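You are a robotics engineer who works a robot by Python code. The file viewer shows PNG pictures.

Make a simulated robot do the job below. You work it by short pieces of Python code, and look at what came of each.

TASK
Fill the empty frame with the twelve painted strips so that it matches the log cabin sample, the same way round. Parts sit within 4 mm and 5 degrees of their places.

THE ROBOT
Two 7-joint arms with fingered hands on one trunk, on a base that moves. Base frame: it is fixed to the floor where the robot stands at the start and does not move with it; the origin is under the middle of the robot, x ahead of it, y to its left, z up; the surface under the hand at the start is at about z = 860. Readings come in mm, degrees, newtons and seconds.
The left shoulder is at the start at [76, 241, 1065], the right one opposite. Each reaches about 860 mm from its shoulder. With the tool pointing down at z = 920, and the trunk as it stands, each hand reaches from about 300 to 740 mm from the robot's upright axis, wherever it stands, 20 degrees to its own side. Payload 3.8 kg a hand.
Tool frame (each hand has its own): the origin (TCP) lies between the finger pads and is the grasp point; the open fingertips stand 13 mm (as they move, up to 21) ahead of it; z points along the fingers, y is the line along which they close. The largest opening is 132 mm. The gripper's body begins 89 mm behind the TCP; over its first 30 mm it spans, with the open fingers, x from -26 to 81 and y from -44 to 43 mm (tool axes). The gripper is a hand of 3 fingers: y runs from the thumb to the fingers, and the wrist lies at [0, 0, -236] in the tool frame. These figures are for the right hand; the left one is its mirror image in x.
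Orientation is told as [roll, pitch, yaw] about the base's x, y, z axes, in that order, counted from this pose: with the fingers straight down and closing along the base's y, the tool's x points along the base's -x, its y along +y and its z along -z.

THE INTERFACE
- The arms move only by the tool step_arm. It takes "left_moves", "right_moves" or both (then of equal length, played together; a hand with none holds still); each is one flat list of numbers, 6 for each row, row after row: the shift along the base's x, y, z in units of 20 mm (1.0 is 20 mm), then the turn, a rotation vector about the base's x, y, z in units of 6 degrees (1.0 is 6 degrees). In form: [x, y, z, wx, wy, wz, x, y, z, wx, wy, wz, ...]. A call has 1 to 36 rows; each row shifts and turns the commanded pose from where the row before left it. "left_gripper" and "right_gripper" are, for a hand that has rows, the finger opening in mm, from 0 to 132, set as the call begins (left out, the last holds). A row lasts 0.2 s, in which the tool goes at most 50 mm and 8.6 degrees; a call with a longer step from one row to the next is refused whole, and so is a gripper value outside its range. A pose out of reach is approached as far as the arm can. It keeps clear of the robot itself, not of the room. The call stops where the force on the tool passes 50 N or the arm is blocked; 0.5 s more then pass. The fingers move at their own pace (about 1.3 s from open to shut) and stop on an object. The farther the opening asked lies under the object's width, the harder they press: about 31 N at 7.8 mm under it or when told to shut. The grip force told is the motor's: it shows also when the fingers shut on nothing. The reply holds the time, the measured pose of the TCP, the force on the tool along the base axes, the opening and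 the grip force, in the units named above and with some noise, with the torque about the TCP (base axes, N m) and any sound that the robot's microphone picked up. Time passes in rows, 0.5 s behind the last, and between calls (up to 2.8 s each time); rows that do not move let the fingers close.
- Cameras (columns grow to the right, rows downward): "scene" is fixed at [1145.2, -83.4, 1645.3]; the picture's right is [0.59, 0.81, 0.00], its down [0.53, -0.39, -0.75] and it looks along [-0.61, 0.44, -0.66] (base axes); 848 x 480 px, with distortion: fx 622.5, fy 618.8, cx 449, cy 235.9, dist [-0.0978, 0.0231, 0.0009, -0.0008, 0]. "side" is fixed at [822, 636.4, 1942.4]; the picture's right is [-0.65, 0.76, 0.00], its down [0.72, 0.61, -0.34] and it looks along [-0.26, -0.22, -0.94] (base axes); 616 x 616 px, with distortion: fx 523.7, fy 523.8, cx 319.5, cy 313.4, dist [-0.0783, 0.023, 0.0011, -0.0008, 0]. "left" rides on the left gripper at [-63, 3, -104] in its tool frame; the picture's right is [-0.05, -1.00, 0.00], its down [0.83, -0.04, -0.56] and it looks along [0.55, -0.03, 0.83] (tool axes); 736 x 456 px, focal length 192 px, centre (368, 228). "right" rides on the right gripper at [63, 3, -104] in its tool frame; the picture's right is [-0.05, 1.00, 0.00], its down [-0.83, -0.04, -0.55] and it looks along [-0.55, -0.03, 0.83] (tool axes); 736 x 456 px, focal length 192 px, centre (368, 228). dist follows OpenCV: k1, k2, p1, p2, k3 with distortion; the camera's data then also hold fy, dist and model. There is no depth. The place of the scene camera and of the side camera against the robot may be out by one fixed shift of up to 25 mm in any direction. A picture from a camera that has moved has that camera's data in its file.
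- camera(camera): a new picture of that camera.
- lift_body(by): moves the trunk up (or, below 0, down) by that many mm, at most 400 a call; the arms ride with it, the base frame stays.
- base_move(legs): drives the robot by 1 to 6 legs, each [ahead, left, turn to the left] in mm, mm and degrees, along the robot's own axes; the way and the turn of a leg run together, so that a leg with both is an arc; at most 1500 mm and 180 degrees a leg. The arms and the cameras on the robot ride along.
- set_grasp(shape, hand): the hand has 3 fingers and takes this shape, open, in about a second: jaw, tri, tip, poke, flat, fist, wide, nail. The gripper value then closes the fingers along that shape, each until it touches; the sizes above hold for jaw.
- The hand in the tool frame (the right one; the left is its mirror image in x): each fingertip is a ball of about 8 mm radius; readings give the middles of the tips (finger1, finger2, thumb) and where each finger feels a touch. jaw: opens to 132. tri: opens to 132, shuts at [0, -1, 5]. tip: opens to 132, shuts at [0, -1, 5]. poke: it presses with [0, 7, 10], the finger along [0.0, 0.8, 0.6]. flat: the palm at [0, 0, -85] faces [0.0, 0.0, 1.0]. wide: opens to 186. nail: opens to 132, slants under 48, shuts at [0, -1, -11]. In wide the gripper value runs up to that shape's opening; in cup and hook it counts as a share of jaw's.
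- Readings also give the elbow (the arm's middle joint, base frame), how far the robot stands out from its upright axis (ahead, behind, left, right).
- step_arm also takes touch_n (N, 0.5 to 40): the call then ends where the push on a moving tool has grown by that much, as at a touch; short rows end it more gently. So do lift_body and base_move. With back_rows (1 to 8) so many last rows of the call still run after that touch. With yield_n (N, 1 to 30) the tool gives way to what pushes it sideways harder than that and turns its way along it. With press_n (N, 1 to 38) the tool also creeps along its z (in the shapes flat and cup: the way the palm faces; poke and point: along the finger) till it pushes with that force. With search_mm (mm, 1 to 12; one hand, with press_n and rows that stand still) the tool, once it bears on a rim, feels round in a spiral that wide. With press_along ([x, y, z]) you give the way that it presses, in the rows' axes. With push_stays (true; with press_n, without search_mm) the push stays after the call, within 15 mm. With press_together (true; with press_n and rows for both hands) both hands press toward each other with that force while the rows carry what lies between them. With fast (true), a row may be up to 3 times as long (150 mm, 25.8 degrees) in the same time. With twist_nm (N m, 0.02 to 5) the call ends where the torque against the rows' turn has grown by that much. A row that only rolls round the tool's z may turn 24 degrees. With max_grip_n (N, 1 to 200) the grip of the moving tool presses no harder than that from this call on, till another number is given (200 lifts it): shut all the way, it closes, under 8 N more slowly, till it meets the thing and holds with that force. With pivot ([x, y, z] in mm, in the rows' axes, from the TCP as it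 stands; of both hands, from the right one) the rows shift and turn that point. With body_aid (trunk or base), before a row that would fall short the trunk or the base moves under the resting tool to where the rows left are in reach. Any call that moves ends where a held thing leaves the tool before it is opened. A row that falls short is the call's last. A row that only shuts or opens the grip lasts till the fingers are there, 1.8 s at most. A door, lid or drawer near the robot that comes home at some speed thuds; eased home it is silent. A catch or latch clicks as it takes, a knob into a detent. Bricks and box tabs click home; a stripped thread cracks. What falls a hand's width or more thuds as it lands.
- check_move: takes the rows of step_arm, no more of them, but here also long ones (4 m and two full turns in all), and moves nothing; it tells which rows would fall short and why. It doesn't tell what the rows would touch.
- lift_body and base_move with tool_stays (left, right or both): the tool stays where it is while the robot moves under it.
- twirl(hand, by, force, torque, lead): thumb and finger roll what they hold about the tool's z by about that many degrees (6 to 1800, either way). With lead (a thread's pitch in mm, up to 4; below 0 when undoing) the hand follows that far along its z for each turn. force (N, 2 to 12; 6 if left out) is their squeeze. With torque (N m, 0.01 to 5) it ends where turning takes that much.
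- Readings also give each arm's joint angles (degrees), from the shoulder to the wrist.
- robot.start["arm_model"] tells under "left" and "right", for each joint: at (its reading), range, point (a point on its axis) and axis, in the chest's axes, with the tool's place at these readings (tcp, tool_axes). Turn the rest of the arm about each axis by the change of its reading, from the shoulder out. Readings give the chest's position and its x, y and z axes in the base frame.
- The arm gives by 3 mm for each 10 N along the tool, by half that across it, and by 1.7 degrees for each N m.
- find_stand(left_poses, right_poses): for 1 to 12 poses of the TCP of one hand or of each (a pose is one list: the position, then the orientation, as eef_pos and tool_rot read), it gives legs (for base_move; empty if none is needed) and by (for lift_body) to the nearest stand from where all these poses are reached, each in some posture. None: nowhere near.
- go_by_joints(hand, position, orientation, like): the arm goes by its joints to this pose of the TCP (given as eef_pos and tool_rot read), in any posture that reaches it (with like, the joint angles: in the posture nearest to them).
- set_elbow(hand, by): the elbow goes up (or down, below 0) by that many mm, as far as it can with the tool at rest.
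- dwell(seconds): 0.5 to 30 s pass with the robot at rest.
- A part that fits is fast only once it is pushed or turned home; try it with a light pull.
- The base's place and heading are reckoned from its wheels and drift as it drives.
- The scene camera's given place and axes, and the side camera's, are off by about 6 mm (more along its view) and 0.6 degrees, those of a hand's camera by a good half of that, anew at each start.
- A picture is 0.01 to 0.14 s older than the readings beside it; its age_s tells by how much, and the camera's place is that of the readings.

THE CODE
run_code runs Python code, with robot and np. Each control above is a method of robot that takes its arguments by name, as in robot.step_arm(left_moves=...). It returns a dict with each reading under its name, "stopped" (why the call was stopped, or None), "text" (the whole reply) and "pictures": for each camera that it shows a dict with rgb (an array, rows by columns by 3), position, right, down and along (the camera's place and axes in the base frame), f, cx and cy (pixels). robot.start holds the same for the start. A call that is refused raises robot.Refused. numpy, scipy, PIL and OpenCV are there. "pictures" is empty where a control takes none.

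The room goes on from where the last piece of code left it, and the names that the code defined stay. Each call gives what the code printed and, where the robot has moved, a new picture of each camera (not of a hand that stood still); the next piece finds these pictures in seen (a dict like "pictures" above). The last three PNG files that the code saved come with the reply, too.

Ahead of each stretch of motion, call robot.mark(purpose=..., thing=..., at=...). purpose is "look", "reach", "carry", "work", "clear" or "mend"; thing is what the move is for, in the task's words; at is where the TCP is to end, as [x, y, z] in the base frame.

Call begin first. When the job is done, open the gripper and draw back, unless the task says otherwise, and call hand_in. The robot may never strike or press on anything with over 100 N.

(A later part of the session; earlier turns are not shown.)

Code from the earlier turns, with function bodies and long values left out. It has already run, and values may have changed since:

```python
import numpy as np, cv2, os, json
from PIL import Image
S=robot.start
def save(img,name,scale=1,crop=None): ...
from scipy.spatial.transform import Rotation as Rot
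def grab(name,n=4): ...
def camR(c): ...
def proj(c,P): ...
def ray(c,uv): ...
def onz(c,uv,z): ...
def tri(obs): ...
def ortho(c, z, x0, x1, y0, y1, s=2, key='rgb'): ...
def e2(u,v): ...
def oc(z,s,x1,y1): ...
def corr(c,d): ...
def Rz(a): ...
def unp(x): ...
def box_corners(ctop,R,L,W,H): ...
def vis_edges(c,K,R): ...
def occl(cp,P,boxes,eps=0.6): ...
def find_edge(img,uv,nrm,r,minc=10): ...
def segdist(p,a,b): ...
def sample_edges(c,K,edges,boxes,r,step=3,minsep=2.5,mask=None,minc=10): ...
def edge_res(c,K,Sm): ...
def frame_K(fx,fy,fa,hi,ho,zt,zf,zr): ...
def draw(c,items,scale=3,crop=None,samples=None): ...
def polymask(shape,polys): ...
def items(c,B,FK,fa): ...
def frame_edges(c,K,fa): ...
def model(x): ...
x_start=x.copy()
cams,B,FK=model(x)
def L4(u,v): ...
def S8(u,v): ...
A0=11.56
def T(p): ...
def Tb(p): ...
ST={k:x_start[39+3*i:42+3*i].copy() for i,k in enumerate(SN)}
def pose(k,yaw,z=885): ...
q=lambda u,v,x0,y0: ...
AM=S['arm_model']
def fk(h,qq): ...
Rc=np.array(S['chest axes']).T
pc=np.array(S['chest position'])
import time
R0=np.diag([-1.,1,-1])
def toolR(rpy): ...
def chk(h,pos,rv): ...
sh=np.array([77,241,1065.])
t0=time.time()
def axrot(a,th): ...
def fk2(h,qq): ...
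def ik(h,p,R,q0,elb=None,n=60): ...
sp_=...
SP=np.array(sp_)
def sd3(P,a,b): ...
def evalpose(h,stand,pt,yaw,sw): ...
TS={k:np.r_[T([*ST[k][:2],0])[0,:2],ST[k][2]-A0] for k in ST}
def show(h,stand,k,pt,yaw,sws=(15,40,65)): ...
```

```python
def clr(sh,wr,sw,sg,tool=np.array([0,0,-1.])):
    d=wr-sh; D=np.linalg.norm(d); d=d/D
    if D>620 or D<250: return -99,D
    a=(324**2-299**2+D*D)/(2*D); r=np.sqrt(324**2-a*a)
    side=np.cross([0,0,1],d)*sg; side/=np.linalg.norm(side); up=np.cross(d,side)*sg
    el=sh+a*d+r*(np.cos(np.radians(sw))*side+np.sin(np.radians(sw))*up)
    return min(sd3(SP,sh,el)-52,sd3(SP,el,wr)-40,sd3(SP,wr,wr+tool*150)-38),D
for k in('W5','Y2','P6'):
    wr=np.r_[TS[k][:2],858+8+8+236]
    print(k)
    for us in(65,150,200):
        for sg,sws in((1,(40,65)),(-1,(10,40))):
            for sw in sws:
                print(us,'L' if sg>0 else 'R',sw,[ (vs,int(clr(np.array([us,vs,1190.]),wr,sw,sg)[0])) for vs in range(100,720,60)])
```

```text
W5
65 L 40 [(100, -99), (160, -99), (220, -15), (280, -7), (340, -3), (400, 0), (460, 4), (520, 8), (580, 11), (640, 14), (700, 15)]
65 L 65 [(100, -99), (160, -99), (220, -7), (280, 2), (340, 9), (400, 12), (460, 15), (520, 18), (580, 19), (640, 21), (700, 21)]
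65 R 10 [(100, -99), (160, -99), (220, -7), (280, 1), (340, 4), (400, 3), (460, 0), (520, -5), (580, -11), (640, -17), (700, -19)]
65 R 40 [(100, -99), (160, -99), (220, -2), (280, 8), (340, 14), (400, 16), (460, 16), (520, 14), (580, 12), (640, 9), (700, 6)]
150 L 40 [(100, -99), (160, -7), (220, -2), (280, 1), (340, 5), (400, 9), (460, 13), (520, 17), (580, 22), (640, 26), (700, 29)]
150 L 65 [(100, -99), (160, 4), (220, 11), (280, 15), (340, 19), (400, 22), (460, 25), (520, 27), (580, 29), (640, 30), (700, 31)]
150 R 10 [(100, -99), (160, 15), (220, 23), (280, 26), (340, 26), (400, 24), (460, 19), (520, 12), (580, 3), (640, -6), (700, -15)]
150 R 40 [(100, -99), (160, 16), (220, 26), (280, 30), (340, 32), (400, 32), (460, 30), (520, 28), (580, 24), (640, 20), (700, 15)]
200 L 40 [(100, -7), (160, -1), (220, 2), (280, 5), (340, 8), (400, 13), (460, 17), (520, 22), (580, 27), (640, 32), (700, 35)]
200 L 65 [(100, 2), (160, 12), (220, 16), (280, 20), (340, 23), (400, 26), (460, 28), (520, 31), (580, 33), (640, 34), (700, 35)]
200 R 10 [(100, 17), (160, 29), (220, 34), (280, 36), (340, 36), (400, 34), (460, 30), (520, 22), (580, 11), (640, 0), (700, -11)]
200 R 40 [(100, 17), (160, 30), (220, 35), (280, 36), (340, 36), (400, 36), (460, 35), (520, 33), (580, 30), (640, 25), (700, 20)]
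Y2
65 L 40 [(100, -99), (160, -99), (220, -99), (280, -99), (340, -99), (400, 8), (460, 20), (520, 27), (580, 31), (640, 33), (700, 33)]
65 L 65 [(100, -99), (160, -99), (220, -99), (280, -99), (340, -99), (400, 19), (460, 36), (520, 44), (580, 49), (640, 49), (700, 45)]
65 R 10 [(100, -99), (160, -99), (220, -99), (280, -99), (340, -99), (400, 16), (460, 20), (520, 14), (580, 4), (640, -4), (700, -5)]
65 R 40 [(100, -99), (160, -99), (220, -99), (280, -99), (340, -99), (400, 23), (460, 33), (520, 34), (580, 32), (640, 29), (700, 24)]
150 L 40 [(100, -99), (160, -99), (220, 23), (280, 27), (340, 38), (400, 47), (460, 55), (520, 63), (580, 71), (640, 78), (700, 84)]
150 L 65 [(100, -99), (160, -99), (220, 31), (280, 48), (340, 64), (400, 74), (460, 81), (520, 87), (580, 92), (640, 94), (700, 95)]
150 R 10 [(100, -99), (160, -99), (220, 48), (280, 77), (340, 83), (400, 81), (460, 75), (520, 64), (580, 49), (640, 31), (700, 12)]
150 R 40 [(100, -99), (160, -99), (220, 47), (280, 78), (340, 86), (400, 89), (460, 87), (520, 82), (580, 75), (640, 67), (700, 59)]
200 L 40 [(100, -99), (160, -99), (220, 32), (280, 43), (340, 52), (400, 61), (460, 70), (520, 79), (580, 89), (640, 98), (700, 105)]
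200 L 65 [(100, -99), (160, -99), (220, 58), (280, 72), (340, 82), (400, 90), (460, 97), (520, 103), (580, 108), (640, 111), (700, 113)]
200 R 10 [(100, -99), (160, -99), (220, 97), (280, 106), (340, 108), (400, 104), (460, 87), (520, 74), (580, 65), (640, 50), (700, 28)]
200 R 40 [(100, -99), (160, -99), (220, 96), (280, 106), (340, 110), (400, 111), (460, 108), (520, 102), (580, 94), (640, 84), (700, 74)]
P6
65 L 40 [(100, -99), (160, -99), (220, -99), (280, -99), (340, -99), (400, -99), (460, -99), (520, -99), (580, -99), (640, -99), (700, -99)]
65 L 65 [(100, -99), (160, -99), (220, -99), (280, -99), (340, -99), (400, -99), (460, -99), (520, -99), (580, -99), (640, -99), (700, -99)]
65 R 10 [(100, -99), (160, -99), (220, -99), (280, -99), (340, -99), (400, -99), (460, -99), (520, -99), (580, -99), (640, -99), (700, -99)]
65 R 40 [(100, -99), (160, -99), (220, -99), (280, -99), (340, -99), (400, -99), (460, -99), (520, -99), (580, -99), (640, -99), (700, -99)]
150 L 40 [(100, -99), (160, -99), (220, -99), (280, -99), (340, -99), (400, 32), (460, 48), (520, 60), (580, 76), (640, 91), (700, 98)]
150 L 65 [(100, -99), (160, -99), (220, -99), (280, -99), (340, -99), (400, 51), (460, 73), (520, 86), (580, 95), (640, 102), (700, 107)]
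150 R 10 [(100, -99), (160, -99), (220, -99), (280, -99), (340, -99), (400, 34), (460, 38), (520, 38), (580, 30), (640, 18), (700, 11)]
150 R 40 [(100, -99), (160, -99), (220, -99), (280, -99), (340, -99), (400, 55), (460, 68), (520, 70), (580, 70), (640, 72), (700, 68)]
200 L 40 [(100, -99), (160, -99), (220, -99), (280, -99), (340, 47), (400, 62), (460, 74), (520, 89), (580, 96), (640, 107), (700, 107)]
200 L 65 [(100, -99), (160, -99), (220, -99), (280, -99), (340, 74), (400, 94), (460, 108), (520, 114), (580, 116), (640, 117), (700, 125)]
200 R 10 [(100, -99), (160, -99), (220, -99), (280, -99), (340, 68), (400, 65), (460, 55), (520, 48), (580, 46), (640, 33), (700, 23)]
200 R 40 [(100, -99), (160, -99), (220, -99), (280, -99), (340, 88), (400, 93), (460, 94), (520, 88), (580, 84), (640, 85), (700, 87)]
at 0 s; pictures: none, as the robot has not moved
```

```python
def brief(r):
    print('t',r.get('time'),'stopped',r['stopped'])
    for h in('left','right'):
        print(' ',h,r[h+'_eef_pos'],r[h+'_tool_rot'],'F',r[h+'_ft_force'],'w',r[h+'_width'],'g',r[h+'_grasp_force'],'\n     q',r[h+'_joint angles'],'elb',r[h+'_elbow'],'tips',r[h+'_fingertips'])
    print('  base',r['robot x, y, heading'],'chest',r['chest position'],r['chest axes'][0],r['trunk travel left (down, up)'])
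    for l in r['text'].split('\n'):
        if any(w in l for w in('sound','touch','heard','short')): print('  ',l)
robot.mark(purpose='reach',thing='painted strips',at=[434,67,1119])
R_=robot.lift_body(by=100,tool_stays='both'); brief(R_); print(R_['text'])
```

```text
t 2.5 stopped None
  left [335.6, 447.0, 1193.9] [0.0, 0.0, -0.1] F [-0.1, 0.9, -0.4] w 131.7 g 0.0 
     q [13.4, 129.4, 6.5, 95.7, -49.7, 95.6, -77.5] elb [44.4, 488.2, 1381.5] tips [[-12.2, 73.8, 4.2], [12.1, 74.4, 5.5], [0.4, -75.3, 3.7]]
  right [433.9, 66.9, 1117.2] [0.0, 0.2, 0.0] F [0.5, 0.2, 0.3] w 132.0 g 0.1 
     q [112.2, 24.4, -65.5, 75.1, 102.3, -102.0, -13.0] elb [342.8, -204.8, 1284.3] tips [[12.3, 74.6, 6.0], [-12.2, 74.7, 5.7], [0.7, -75.1, 3.9]]
  base [-0.3, 2.8, -0.0] chest [-10.9, -0.4, 1177.8] [0.9885, 0.0, -0.1512] [-475.0, 7.0]
time: 2.5
left_eef_pos: [335.6, 447.0, 1193.9]
left_tool_rot: [0.0, 0.0, -0.1]
left_ft_force: [-0.1, 0.9, -0.4]
left_torque: [0.01, 0.02, 0.02]
left_width: 131.7
left_grasp_force: 0.0
left_shape: jaw
left_fingertips: [[-12.2, 73.8, 4.2], [12.1, 74.4, 5.5], [0.4, -75.3, 3.7]]
left_joint angles: [13.4, 129.4, 6.5, 95.7, -49.7, 95.6, -77.5]
left_elbow: [44.4, 488.2, 1381.5]
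right_eef_pos: [433.9, 66.9, 1117.2]
right_tool_rot: [0.0, 0.2, 0.0]
right_ft_force: [0.5, 0.2, 0.3]
right_torque: [0.0, -0.03, -0.02]
right_width: 132.0
right_grasp_force: 0.1
right_shape: jaw
right_fingertips: [[12.3, 74.6, 6.0], [-12.2, 74.7, 5.7], [0.7, -75.1, 3.9]]
right_joint angles: [112.2, 24.4, -65.5, 75.1, 102.3, -102.0, -13.0]
right_elbow: [342.8, -204.8, 1284.3]
trunk travel left (down, up): [-475.0, 7.0]
robot x, y, heading: [-0.3, 2.8, -0.0]
stands out: [479.0, 280.0, 562.0, 303.0]
chest position: [-10.9, -0.4, 1177.8]
chest axes: [[0.9885, 0.0, -0.1512], [0.0, 1.0, 0.0001], [0.1512, -0.0001, 0.9885]]
at 2 s; pictures: scene, side
```

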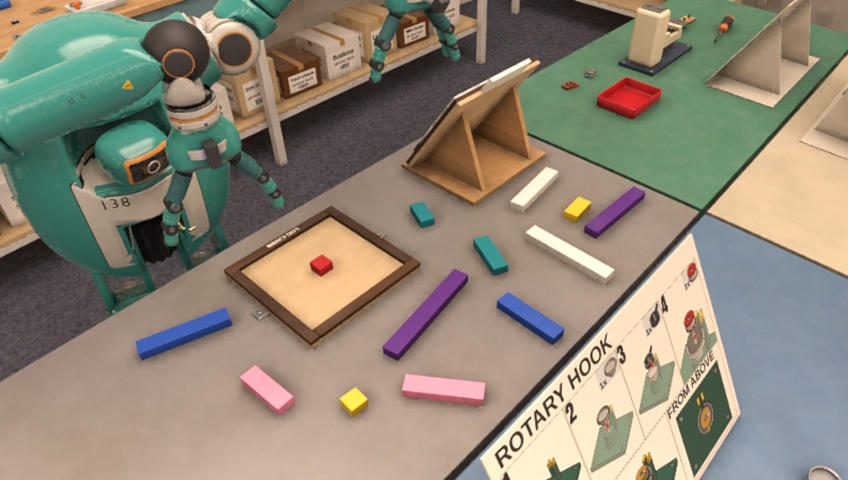

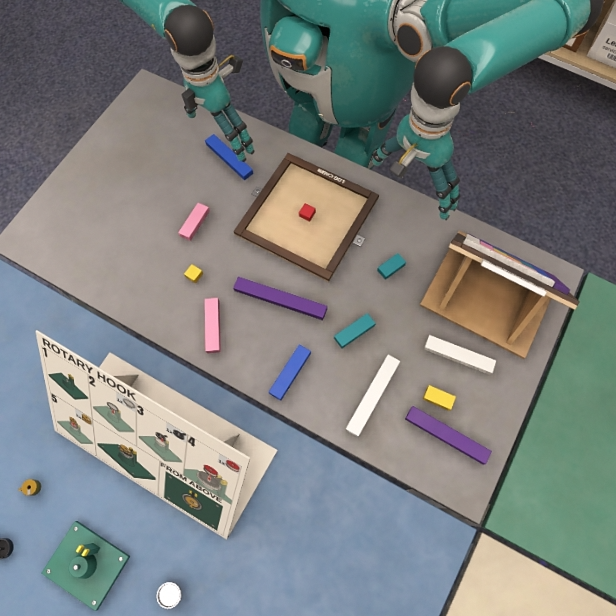

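```python
C1={n:grab(n,4) for n in ['side','scene','left','right']}
def fixed(n,c):
    d=dict(cams[n]); d['rgb']=c['rgb']; d['imf']=c['imf']; return d
save(C1['scene']['rgb'],'a.png',5,(0,100,280,340))
save(C1['side']['rgb'],'b.png',6,(230,0,440,190))
save(C1['left']['rgb'],'c.png',5,(400,180,680,380))
print(C1['left']['position'],C1['left']['along'],C1['right']['position'],C1['right']['along'])
```

```text
[ 398.4  449.4 1297.9] [-0.5553 -0.0278 -0.8312] [ 370.7   70.9 1220.3] [ 0.5509 -0.0301 -0.834 ]
at 2 s; pictures: a.png, b.png, c.png
```

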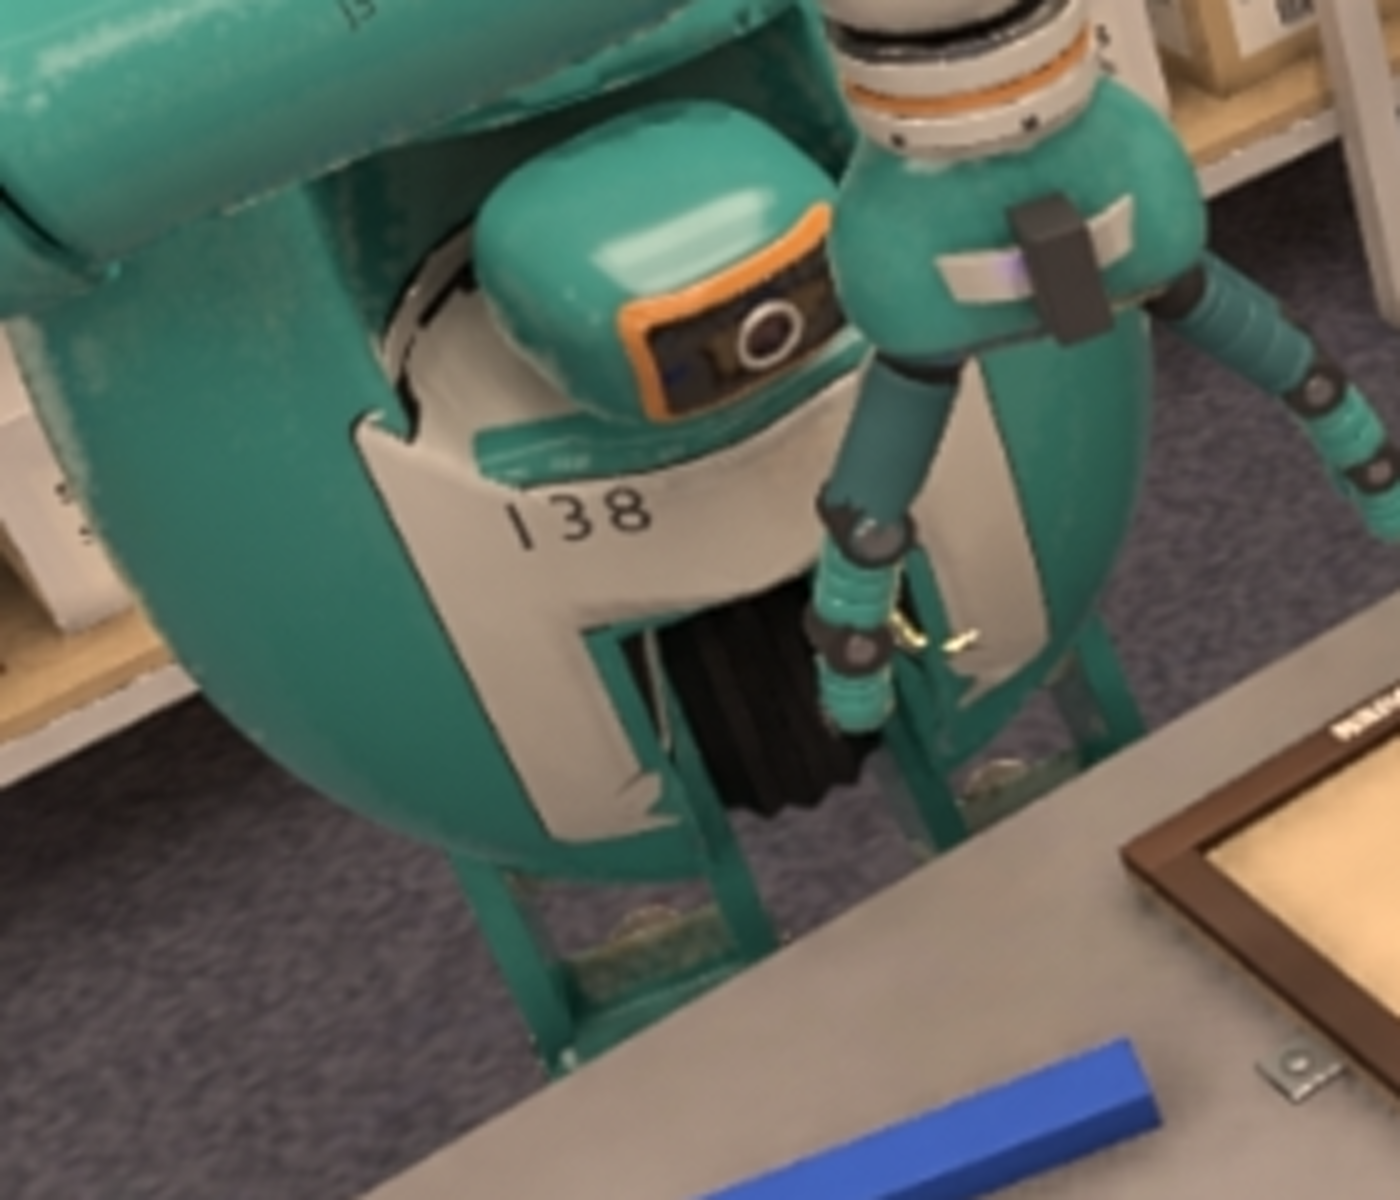

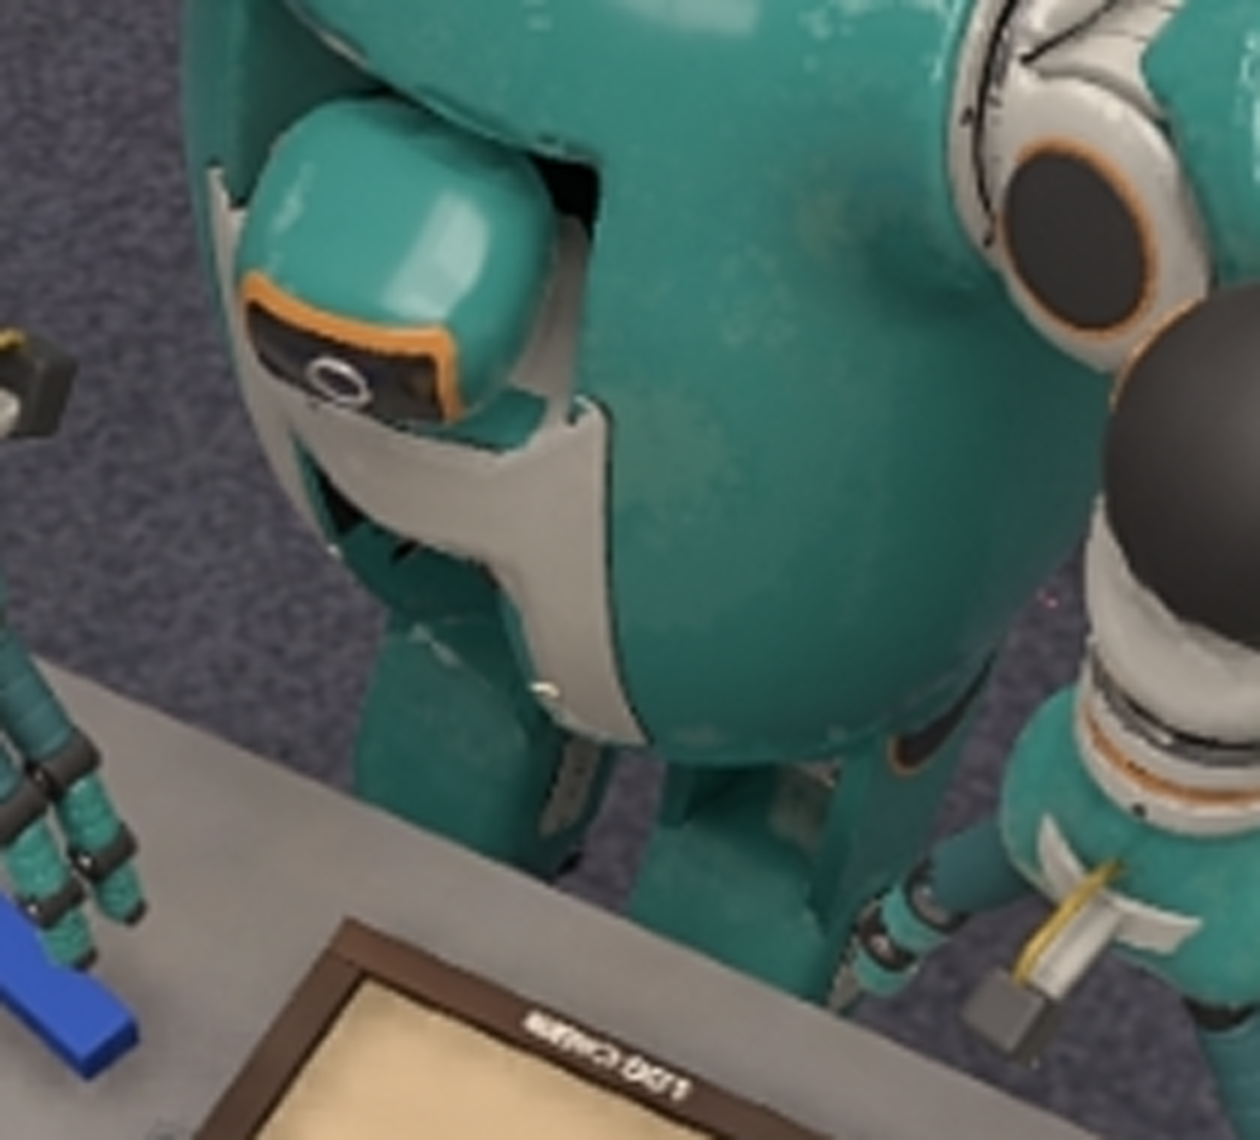

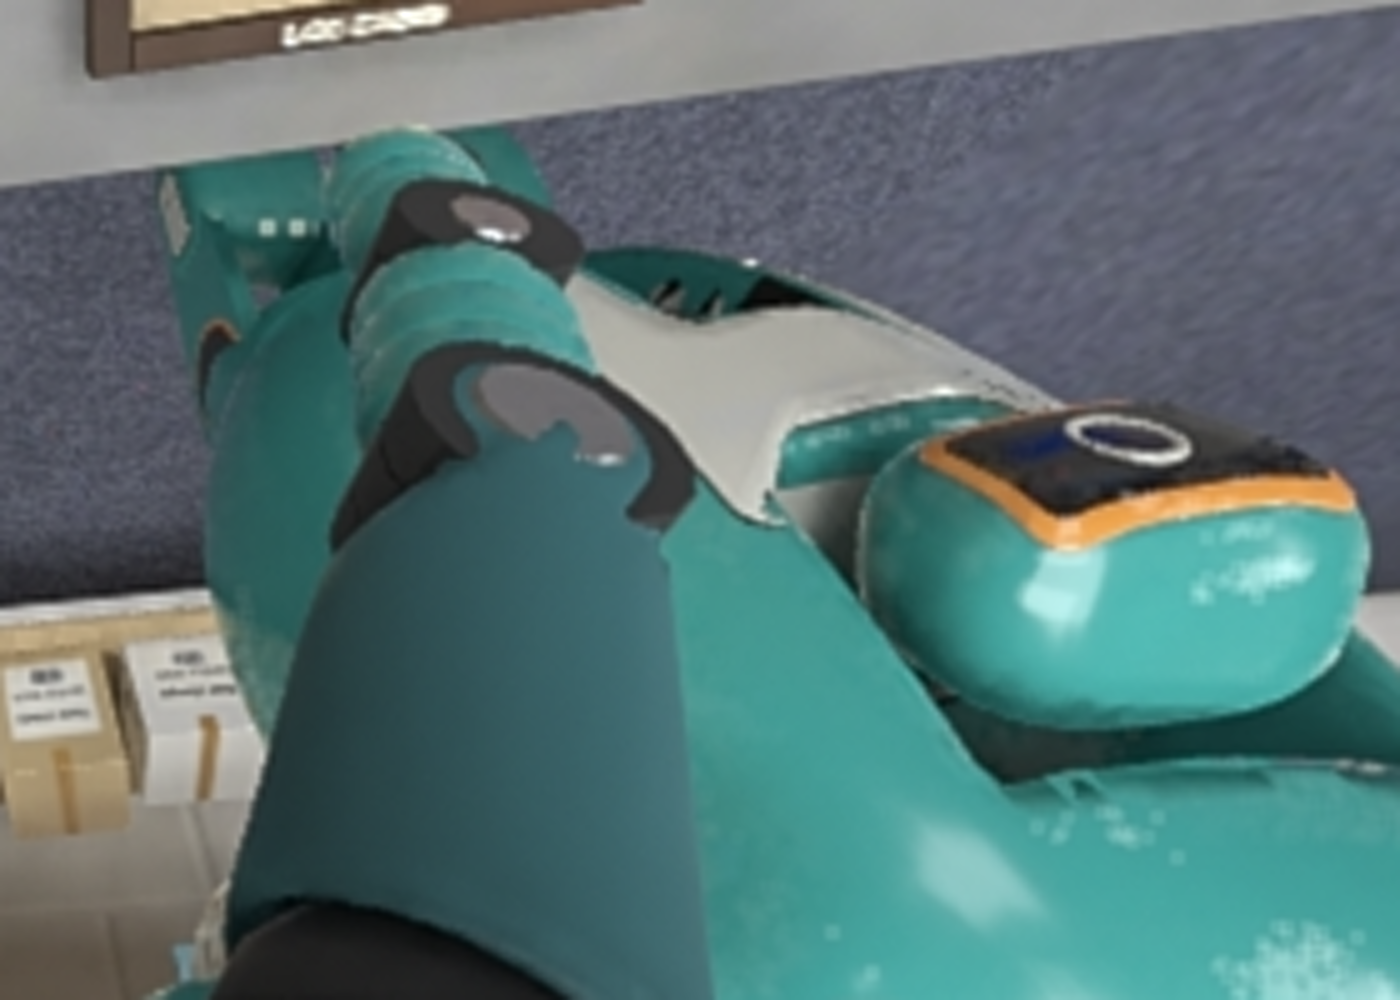

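```python
def qq(u,v,s,x0,y0): return (x0+(u+.5)/s-.5,y0+(v+.5)/s-.5)
cL=corr(C1['left'],x_start[12:18]); cL['f']=cL['f']*x_start[-2]
sd=lambda u,v:(cams['side'],qq(u,v,6,230,0)); sc_=lambda u,v:(cams['scene'],qq(u,v,5,0,100)); lf=lambda u,v:(cL,qq(u,v,5,400,180))
print('plate bottom',tri([sd(645,742),sc_(1045,640)]))
print('glint',tri([sd(543,690),sc_(960,640)]))
print('logo',tri([sd(340,382),sc_(770,335),lf(1130,440)]))
print('hip',tri([sd(945,715),lf(212,365)]))
print('thigh plate',tri([sd(848,985),lf(175,210)]))
print('thigh top right',tri([sd(392,628),sc_(572,1040)]))
print('thigh top left',tri([sd(665,822),sc_(965,830)]))
print('notch',tri([sd(500,570),sc_(905,550)]))
for z in(860,820,780,700,600): print(z,onz(cams['side'],[sd(830,995)[1],sd(360,790)[1],sd(700,765)[1]],z).round())
```

```text
plate bottom (array([ 96.84596312, 100.32779964, 849.79056997]), [0.29445531262223024, 0.37405868432295386])
glint (array([124.68976864,  66.89384835, 884.07869358]), [0.38198478991139306, 0.49523029564433213])
logo (array([ 195.41461934,   32.25664566, 1079.07439074]), [0.3545183737405981, 0.17213152928034664, 0.3251543095577059])
hip (array([-89.9151957 , 135.09122981, 728.15832633]), [0.1938122150200084, 0.14326893196214788])
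thigh plate (array([ -3.38617526, 158.26960009, 632.62728209]), [1.637862159625025, 1.1737081472234538])
thigh top right (array([  16.82254968, -124.48997857,  687.7956472 ]), [0.3870904284177116, 0.5440765692530951])
thigh top left (array([ 26.06091346,  58.7942088 , 708.41108289]), [2.5481670053245984, 3.3185426414014207])
notch (array([135.78881788,  54.31041975, 945.51647597]), [2.1531692469961077, 2.7791522865369047])
860 [[153. 244. 860.]
 [200.  30. 860.]
 [ 97. 130. 860.]]
820 [[128. 229. 820.]
 [177.   7. 820.]
 [ 70. 111. 820.]]
780 [[103. 214. 780.]
 [154. -17. 780.]
 [ 44.  91. 780.]]
700 [[ 54. 183. 700.]
 [108. -64. 700.]
 [-10.  52. 700.]]
600 [[  -8.  144.  600.]
 [  51. -122.  600.]
 [ -77.    3.  600.]]
at 2 s; pictures: none, as the robot has not moved
```

```python
from scipy.spatial.transform import Slerp
from scipy.interpolate import PchipInterpolator
CMD={'left':[np.array([335.,447.2,1194.]),np.array([0.,0,0])],'right':[np.array([434.,66.8,1118.]),np.array([0.,0,0])]}
def rE(rpy): return Rot.from_euler('xyz',rpy,degrees=True)
def plan(h,wps,vmax=42,wmax=8.0,nmin=2,n=None,start=None):
    """wps: [(pos,rpy),...]; yaw is unwrapped. smooth path, rows in step_arm's units"""
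    st=start or CMD[h]
    W=np.array([np.r_[st[0],st[1]]]+[np.r_[p,r] for p,r in wps],float)
    seg=np.maximum(np.linalg.norm(np.diff(W[:,:3],axis=0),axis=1)/vmax,np.linalg.norm(np.diff(W[:,3:],axis=0),axis=1)/wmax)+1e-6
    s=np.r_[0,np.cumsum(seg)]
    F=PchipInterpolator(s,W) if len(W)>2 else (lambda t:W[0]+(np.asarray(t)[:,None]/s[-1])*(W[1]-W[0]))
    ss=np.linspace(0,s[-1],400); Q=F(ss)
    a=np.r_[0,np.cumsum(np.maximum(np.linalg.norm(np.diff(Q[:,:3],axis=0),axis=1)/vmax,np.linalg.norm(np.diff(Q[:,3:],axis=0),axis=1)/wmax)+1e-9)]
    if n is None: n=max(nmin,int(np.ceil(a[-1]+1.7)) if a[-1]>1.5 else int(np.ceil(a[-1]*1.6)))
    w=np.ones(n)
    if n>=5: w[[0,-1]]=.4; w[[1,-2]]=.8
    elif n>=3: w[[0,-1]]=.6
    t=np.r_[0,np.cumsum(w)]/w.sum()*a[-1]
    Q=F(np.interp(t,a,ss)); Q[-1]=W[-1]
    rows=[]
    for i in range(n):
        rows.append(np.r_[(Q[i+1,:3]-Q[i,:3])/20,np.degrees((rE(Q[i+1,3:])*rE(Q[i,3:]).inv()).as_rotvec())/6])
    return np.array(rows),Q
LOG=[]
def go(h,wps,grip=None,hold=0,check=True,**kw):
    global R_
    pk={k:kw.pop(k) for k in('vmax','wmax','nmin','n') if k in kw}
    rows,Q=plan(h,wps,**pk)
    if hold: rows=np.r_[rows,np.zeros((hold,6))]
    fl=[round(float(v),5) for v in rows.ravel()]
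    if check:
        t=robot.check_move(**{h+'_moves':fl})['text']
        if 'fall short' in t.split('\n')[0]: print('NOT RUN:',t.split('\n')[0]); return None
    a={h+'_moves':fl}
    if grip is not None: a[h+'_gripper']=float(grip)
    R_=robot.step_arm(**a,**kw); LOG.append((h,Q[-1],{k:v for k,v in R_.items() if k!='pictures'}))
    CMD[h]=[Q[-1,:3].copy(),Q[-1,3:].copy()]
    if R_['stopped']: print('STOPPED',R_['stopped'])
    return R_
print(robot.check_move(left_moves=[0,0,-1,0,0,0])['text'])
robot.mark(purpose='look',thing='log cabin sample',at=[160,515,1150])
r=go('left',[([160,515,1150],[0,-12,0])]); brief(r)
CS=grab('left',12)
save(CS['rgb'],'a.png',3,(130,0,560,260))
```

```text
every row is in reach
left fingertips at the last pose, as now bent (base frame): [[347.0, 521.0, 1171.0], [323.0, 521.0, 1171.0], [335.0, 372.0, 1172.0]]
t 5.8 stopped None
  left [159.3, 515.7, 1151.9] [0.0, -11.9, 0.1] F [-0.1, -0.4, 0.1] w 131.7 g 0.0 
     q [-49.0, 74.5, 96.9, 120.8, -69.3, 114.9, -78.0] elb [-118.4, 543.2, 1196.0] tips [[-12.2, 73.8, 4.2], [12.1, 74.4, 5.5], [0.4, -75.3, 3.7]]
  right [433.9, 68.2, 1118.1] [0.0, 0.1, 0.0] F [0.1, 0.3, 0.2] w 132.0 g 0.1 
     q [112.3, 24.5, -65.4, 75.1, 102.4, -102.1, -12.9] elb [340.1, -211.1, 1283.8] tips [[12.3, 74.6, 6.0], [-12.2, 74.7, 5.7], [0.7, -75.1, 3.9]]
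  base [-0.3, 2.8, -0.0] chest [-10.6, -0.2, 1177.8] [0.9885, 0.0, -0.1512] [-475.0, 7.0]
at 6 s; pictures: scene, left, side, a.png
```

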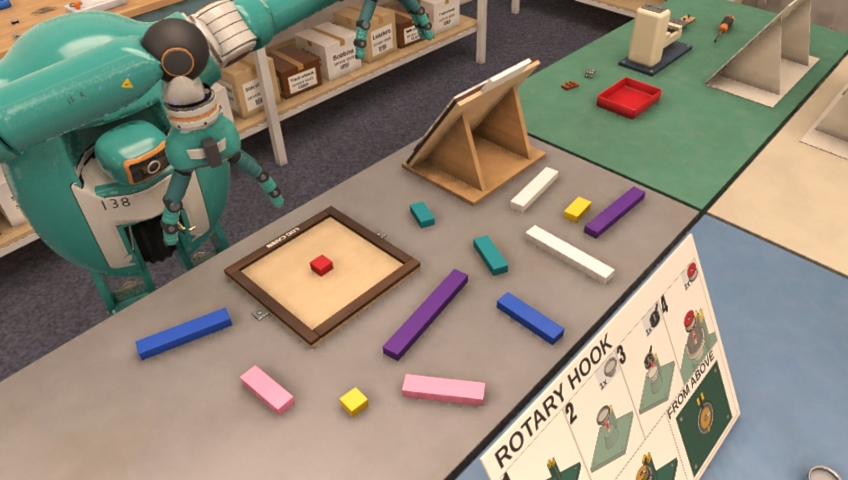

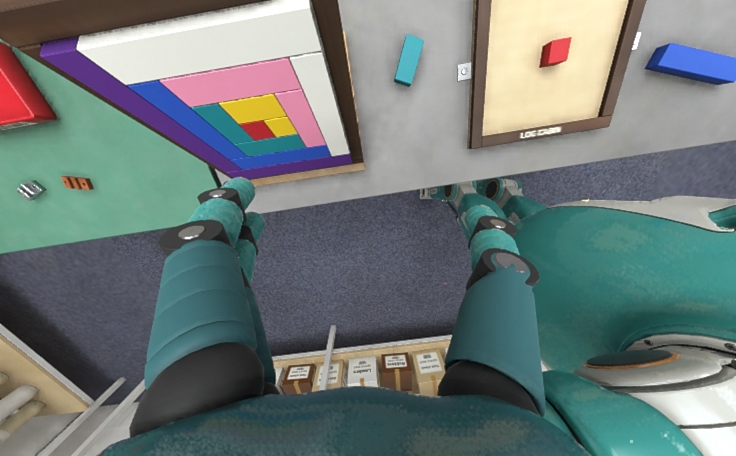

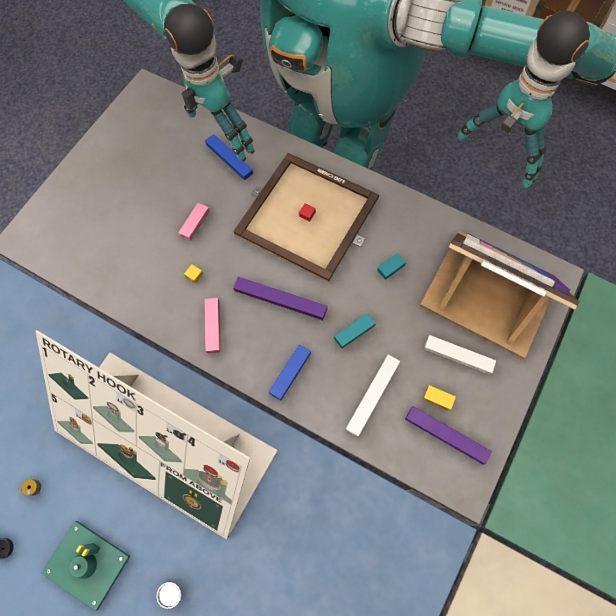

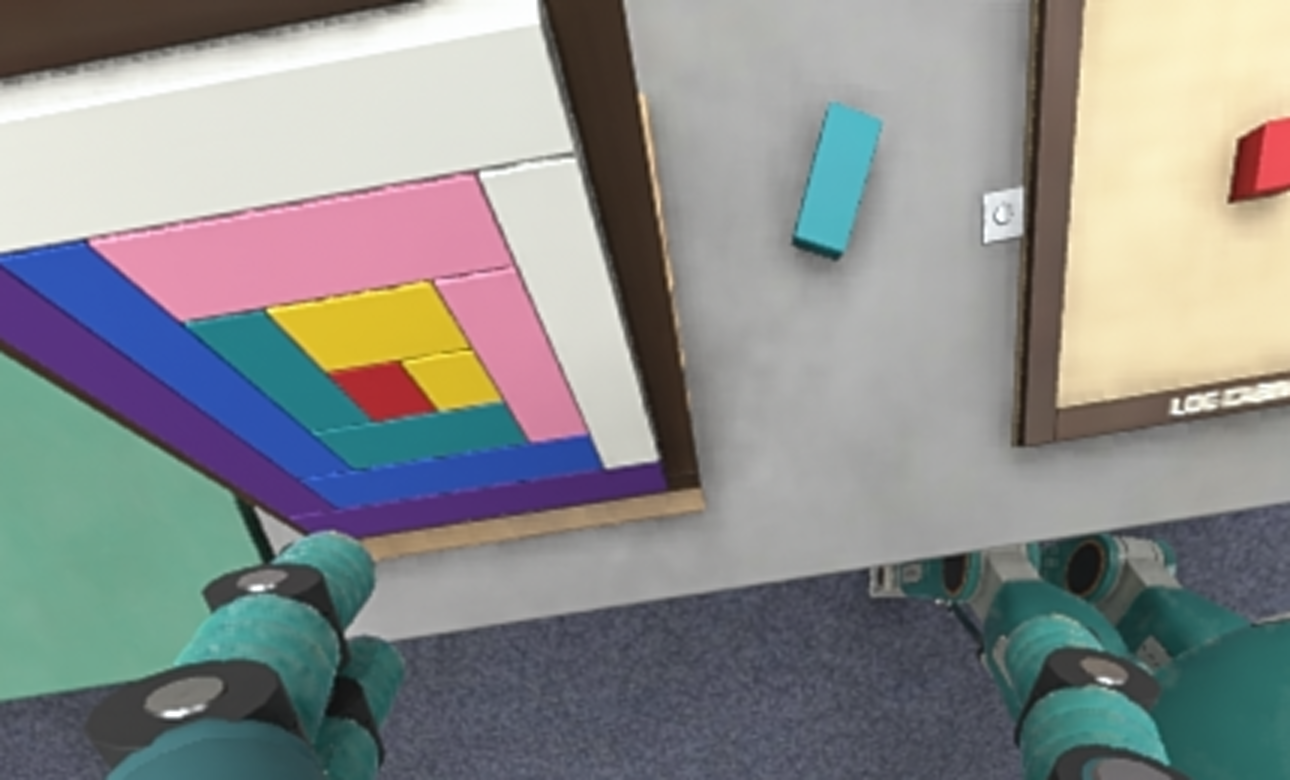

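```python
def chest(r): 
    Rc_=np.array(r['chest axes']).T; u,s,vt=np.linalg.svd(Rc_); return u@vt,np.array(r['chest position'])
Rc,pc=chest(R_)
def simpath(h,q0,Q,Rc,pc,qrest=None,k=0.0):
    q=np.array(q0,float); out=[]; rg=np.array(AM[h]['range'])
    for a,b in zip(Q[:-1],Q[1:]):
        for t in np.linspace(0,1,5)[1:]:
            w=a+(b-a)*t
            if qrest is not None:
                _,_,P,Ax=fk2(h,q); tt=fk2(h,q)[0]; J=np.r_[np.cross(Ax,tt-P).T,Ax.T*200]
                q=np.clip(q+(np.eye(7)-np.linalg.pinv(J)@J)@(np.array(qrest)-q)*k,rg[:,0],rg[:,1])
            q,e,P=ik(h,(w[:3]-pc)@Rc,Rc.T@toolR(w[3:]),q,None,20)
        out.append((q.copy(),P@Rc.T+pc,e))
    return out
rows,Q=plan('left',[([160,515,1150],[0,-12,0])],start=[np.array([335.,447.2,1194.]),np.zeros(3)])
for q,P,e in simpath('left',[13.4,129.4,6.5,95.7,-49.7,95.6,-77.5],Q,Rc,pc): print(q.round(),P[3].round(),round(e,1))
# sample rectified
K=np.array([[ 345-0.6157*(-105)*0,0,0]])
cS=corr(CS,x_start[12:18]); cS['f']*=x_start[-2]
ctr=np.array([332.,600,986]); ex=np.array([0,-1.,0]); ey=np.array([.62,0,.785])
a,b=np.meshgrid(np.arange(-140,140,1/3),np.arange(140,-140,-1/3))
Pq=(ctr+a[...,None]*ex+b[...,None]*ey).reshape(-1,3)@Rz(A0).T
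uv=proj(cS,Pq).astype(np.float32)
Image.fromarray(cv2.remap(CS['rgb'],uv[:,0].reshape(a.shape),uv[:,1].reshape(a.shape),cv2.INTER_CUBIC)).save('a.png')
```

```text
[ 26. 125.  -1. 100. -53.  98. -75.] [  31.  506. 1363.] 0.0
[ 47. 128. -23. 107. -53.  95. -77.] [  -5.  505. 1363.] 0.0
[ 56. 137. -38. 113. -50.  88. -84.] [ -53.  485. 1376.] 0.0
[ 63. 145. -48. 117. -49.  84. -90.] [ -95.  466. 1378.] 0.0
[ 80. 147. -60. 121. -54.  88. -90.] [-129.  476. 1337.] 4.3
[102. 147. -71. 123. -62.  99. -88.] [-141.  497. 1273.] 10.4
[119. 147. -78. 124. -67. 108. -86.] [-132.  512. 1225.] 12.5
at 6 s; pictures: a.png
```

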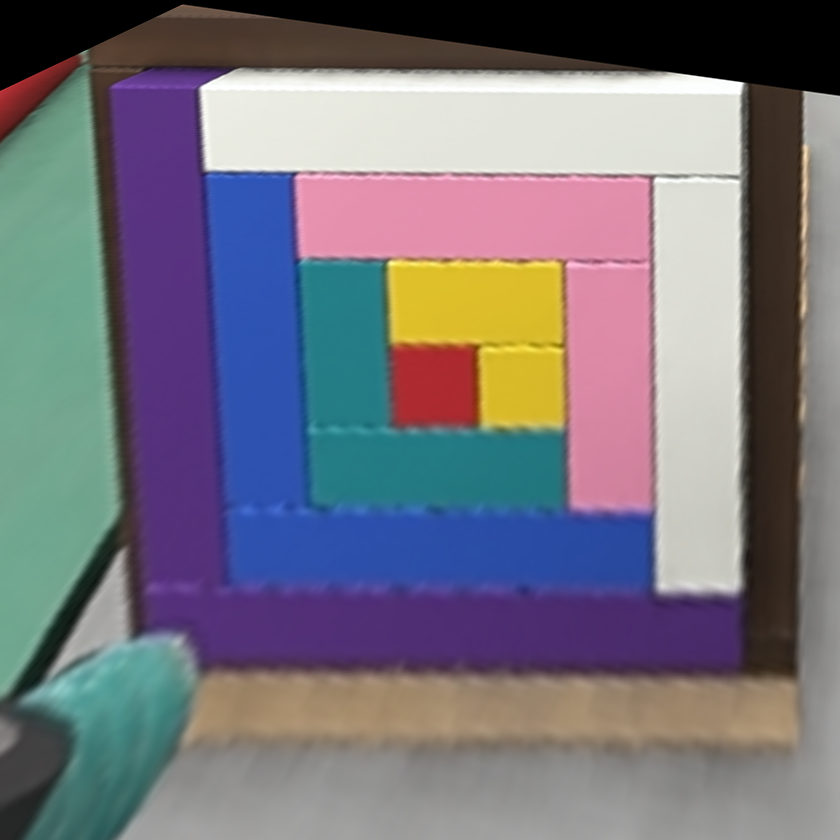

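```python
C0b={'left':CS,'right':C1['right']}
robot.mark(purpose='reach',thing='small yellow strip',at=[436,364,1118])
R_=robot.base_move(legs=[[26.7,246.5,6.56]]); brief(R_); print(R_['text'][-400:])
```

```text
t 9.0 stopped None
  left [116.9, 780.6, 1151.7] [-0.1, -11.9, 6.4] F [0.5, -0.3, 0.0] w 131.7 g 0.0 
     q [-49.0, 74.6, 96.9, 120.7, -69.3, 114.9, -77.9] elb [-164.9, 778.7, 1198.7] tips [[-12.2, 73.8, 4.2], [12.1, 74.4, 5.5], [0.4, -75.3, 3.7]]
  right [438.5, 365.0, 1118.3] [0.0, -0.1, 6.1] F [0.3, 0.2, -0.2] w 132.0 g 0.0 
     q [112.4, 24.5, -65.4, 75.2, 102.4, -102.1, -12.9] elb [375.5, 82.3, 1286.2] tips [[12.3, 74.6, 6.0], [-12.2, 74.7, 5.7], [0.7, -75.1, 3.9]]
  base [16.1, 249.2, 6.3] chest [2.1, 250.8, 1178.3] [0.9827, 0.1074, -0.1512] [-476.0, 6.0]
, [-12.2, 74.7, 5.7], [0.7, -75.1, 3.9]]
right_joint angles: [112.4, 24.5, -65.4, 75.2, 102.4, -102.1, -12.9]
right_elbow: [375.5, 82.3, 1286.2]
trunk travel left (down, up): [-476.0, 6.0]
robot x, y, heading: [16.1, 249.2, 6.3]
stands out: [478.0, 280.0, 609.0, 302.0]
chest position: [2.1, 250.8, 1178.3]
chest axes: [[0.9827, 0.1074, -0.1512], [-0.1087, 0.9941, -0.0004], [0.1503, 0.0169, 0.9885]]
at 9 s; pictures: scene, right, left, side
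```

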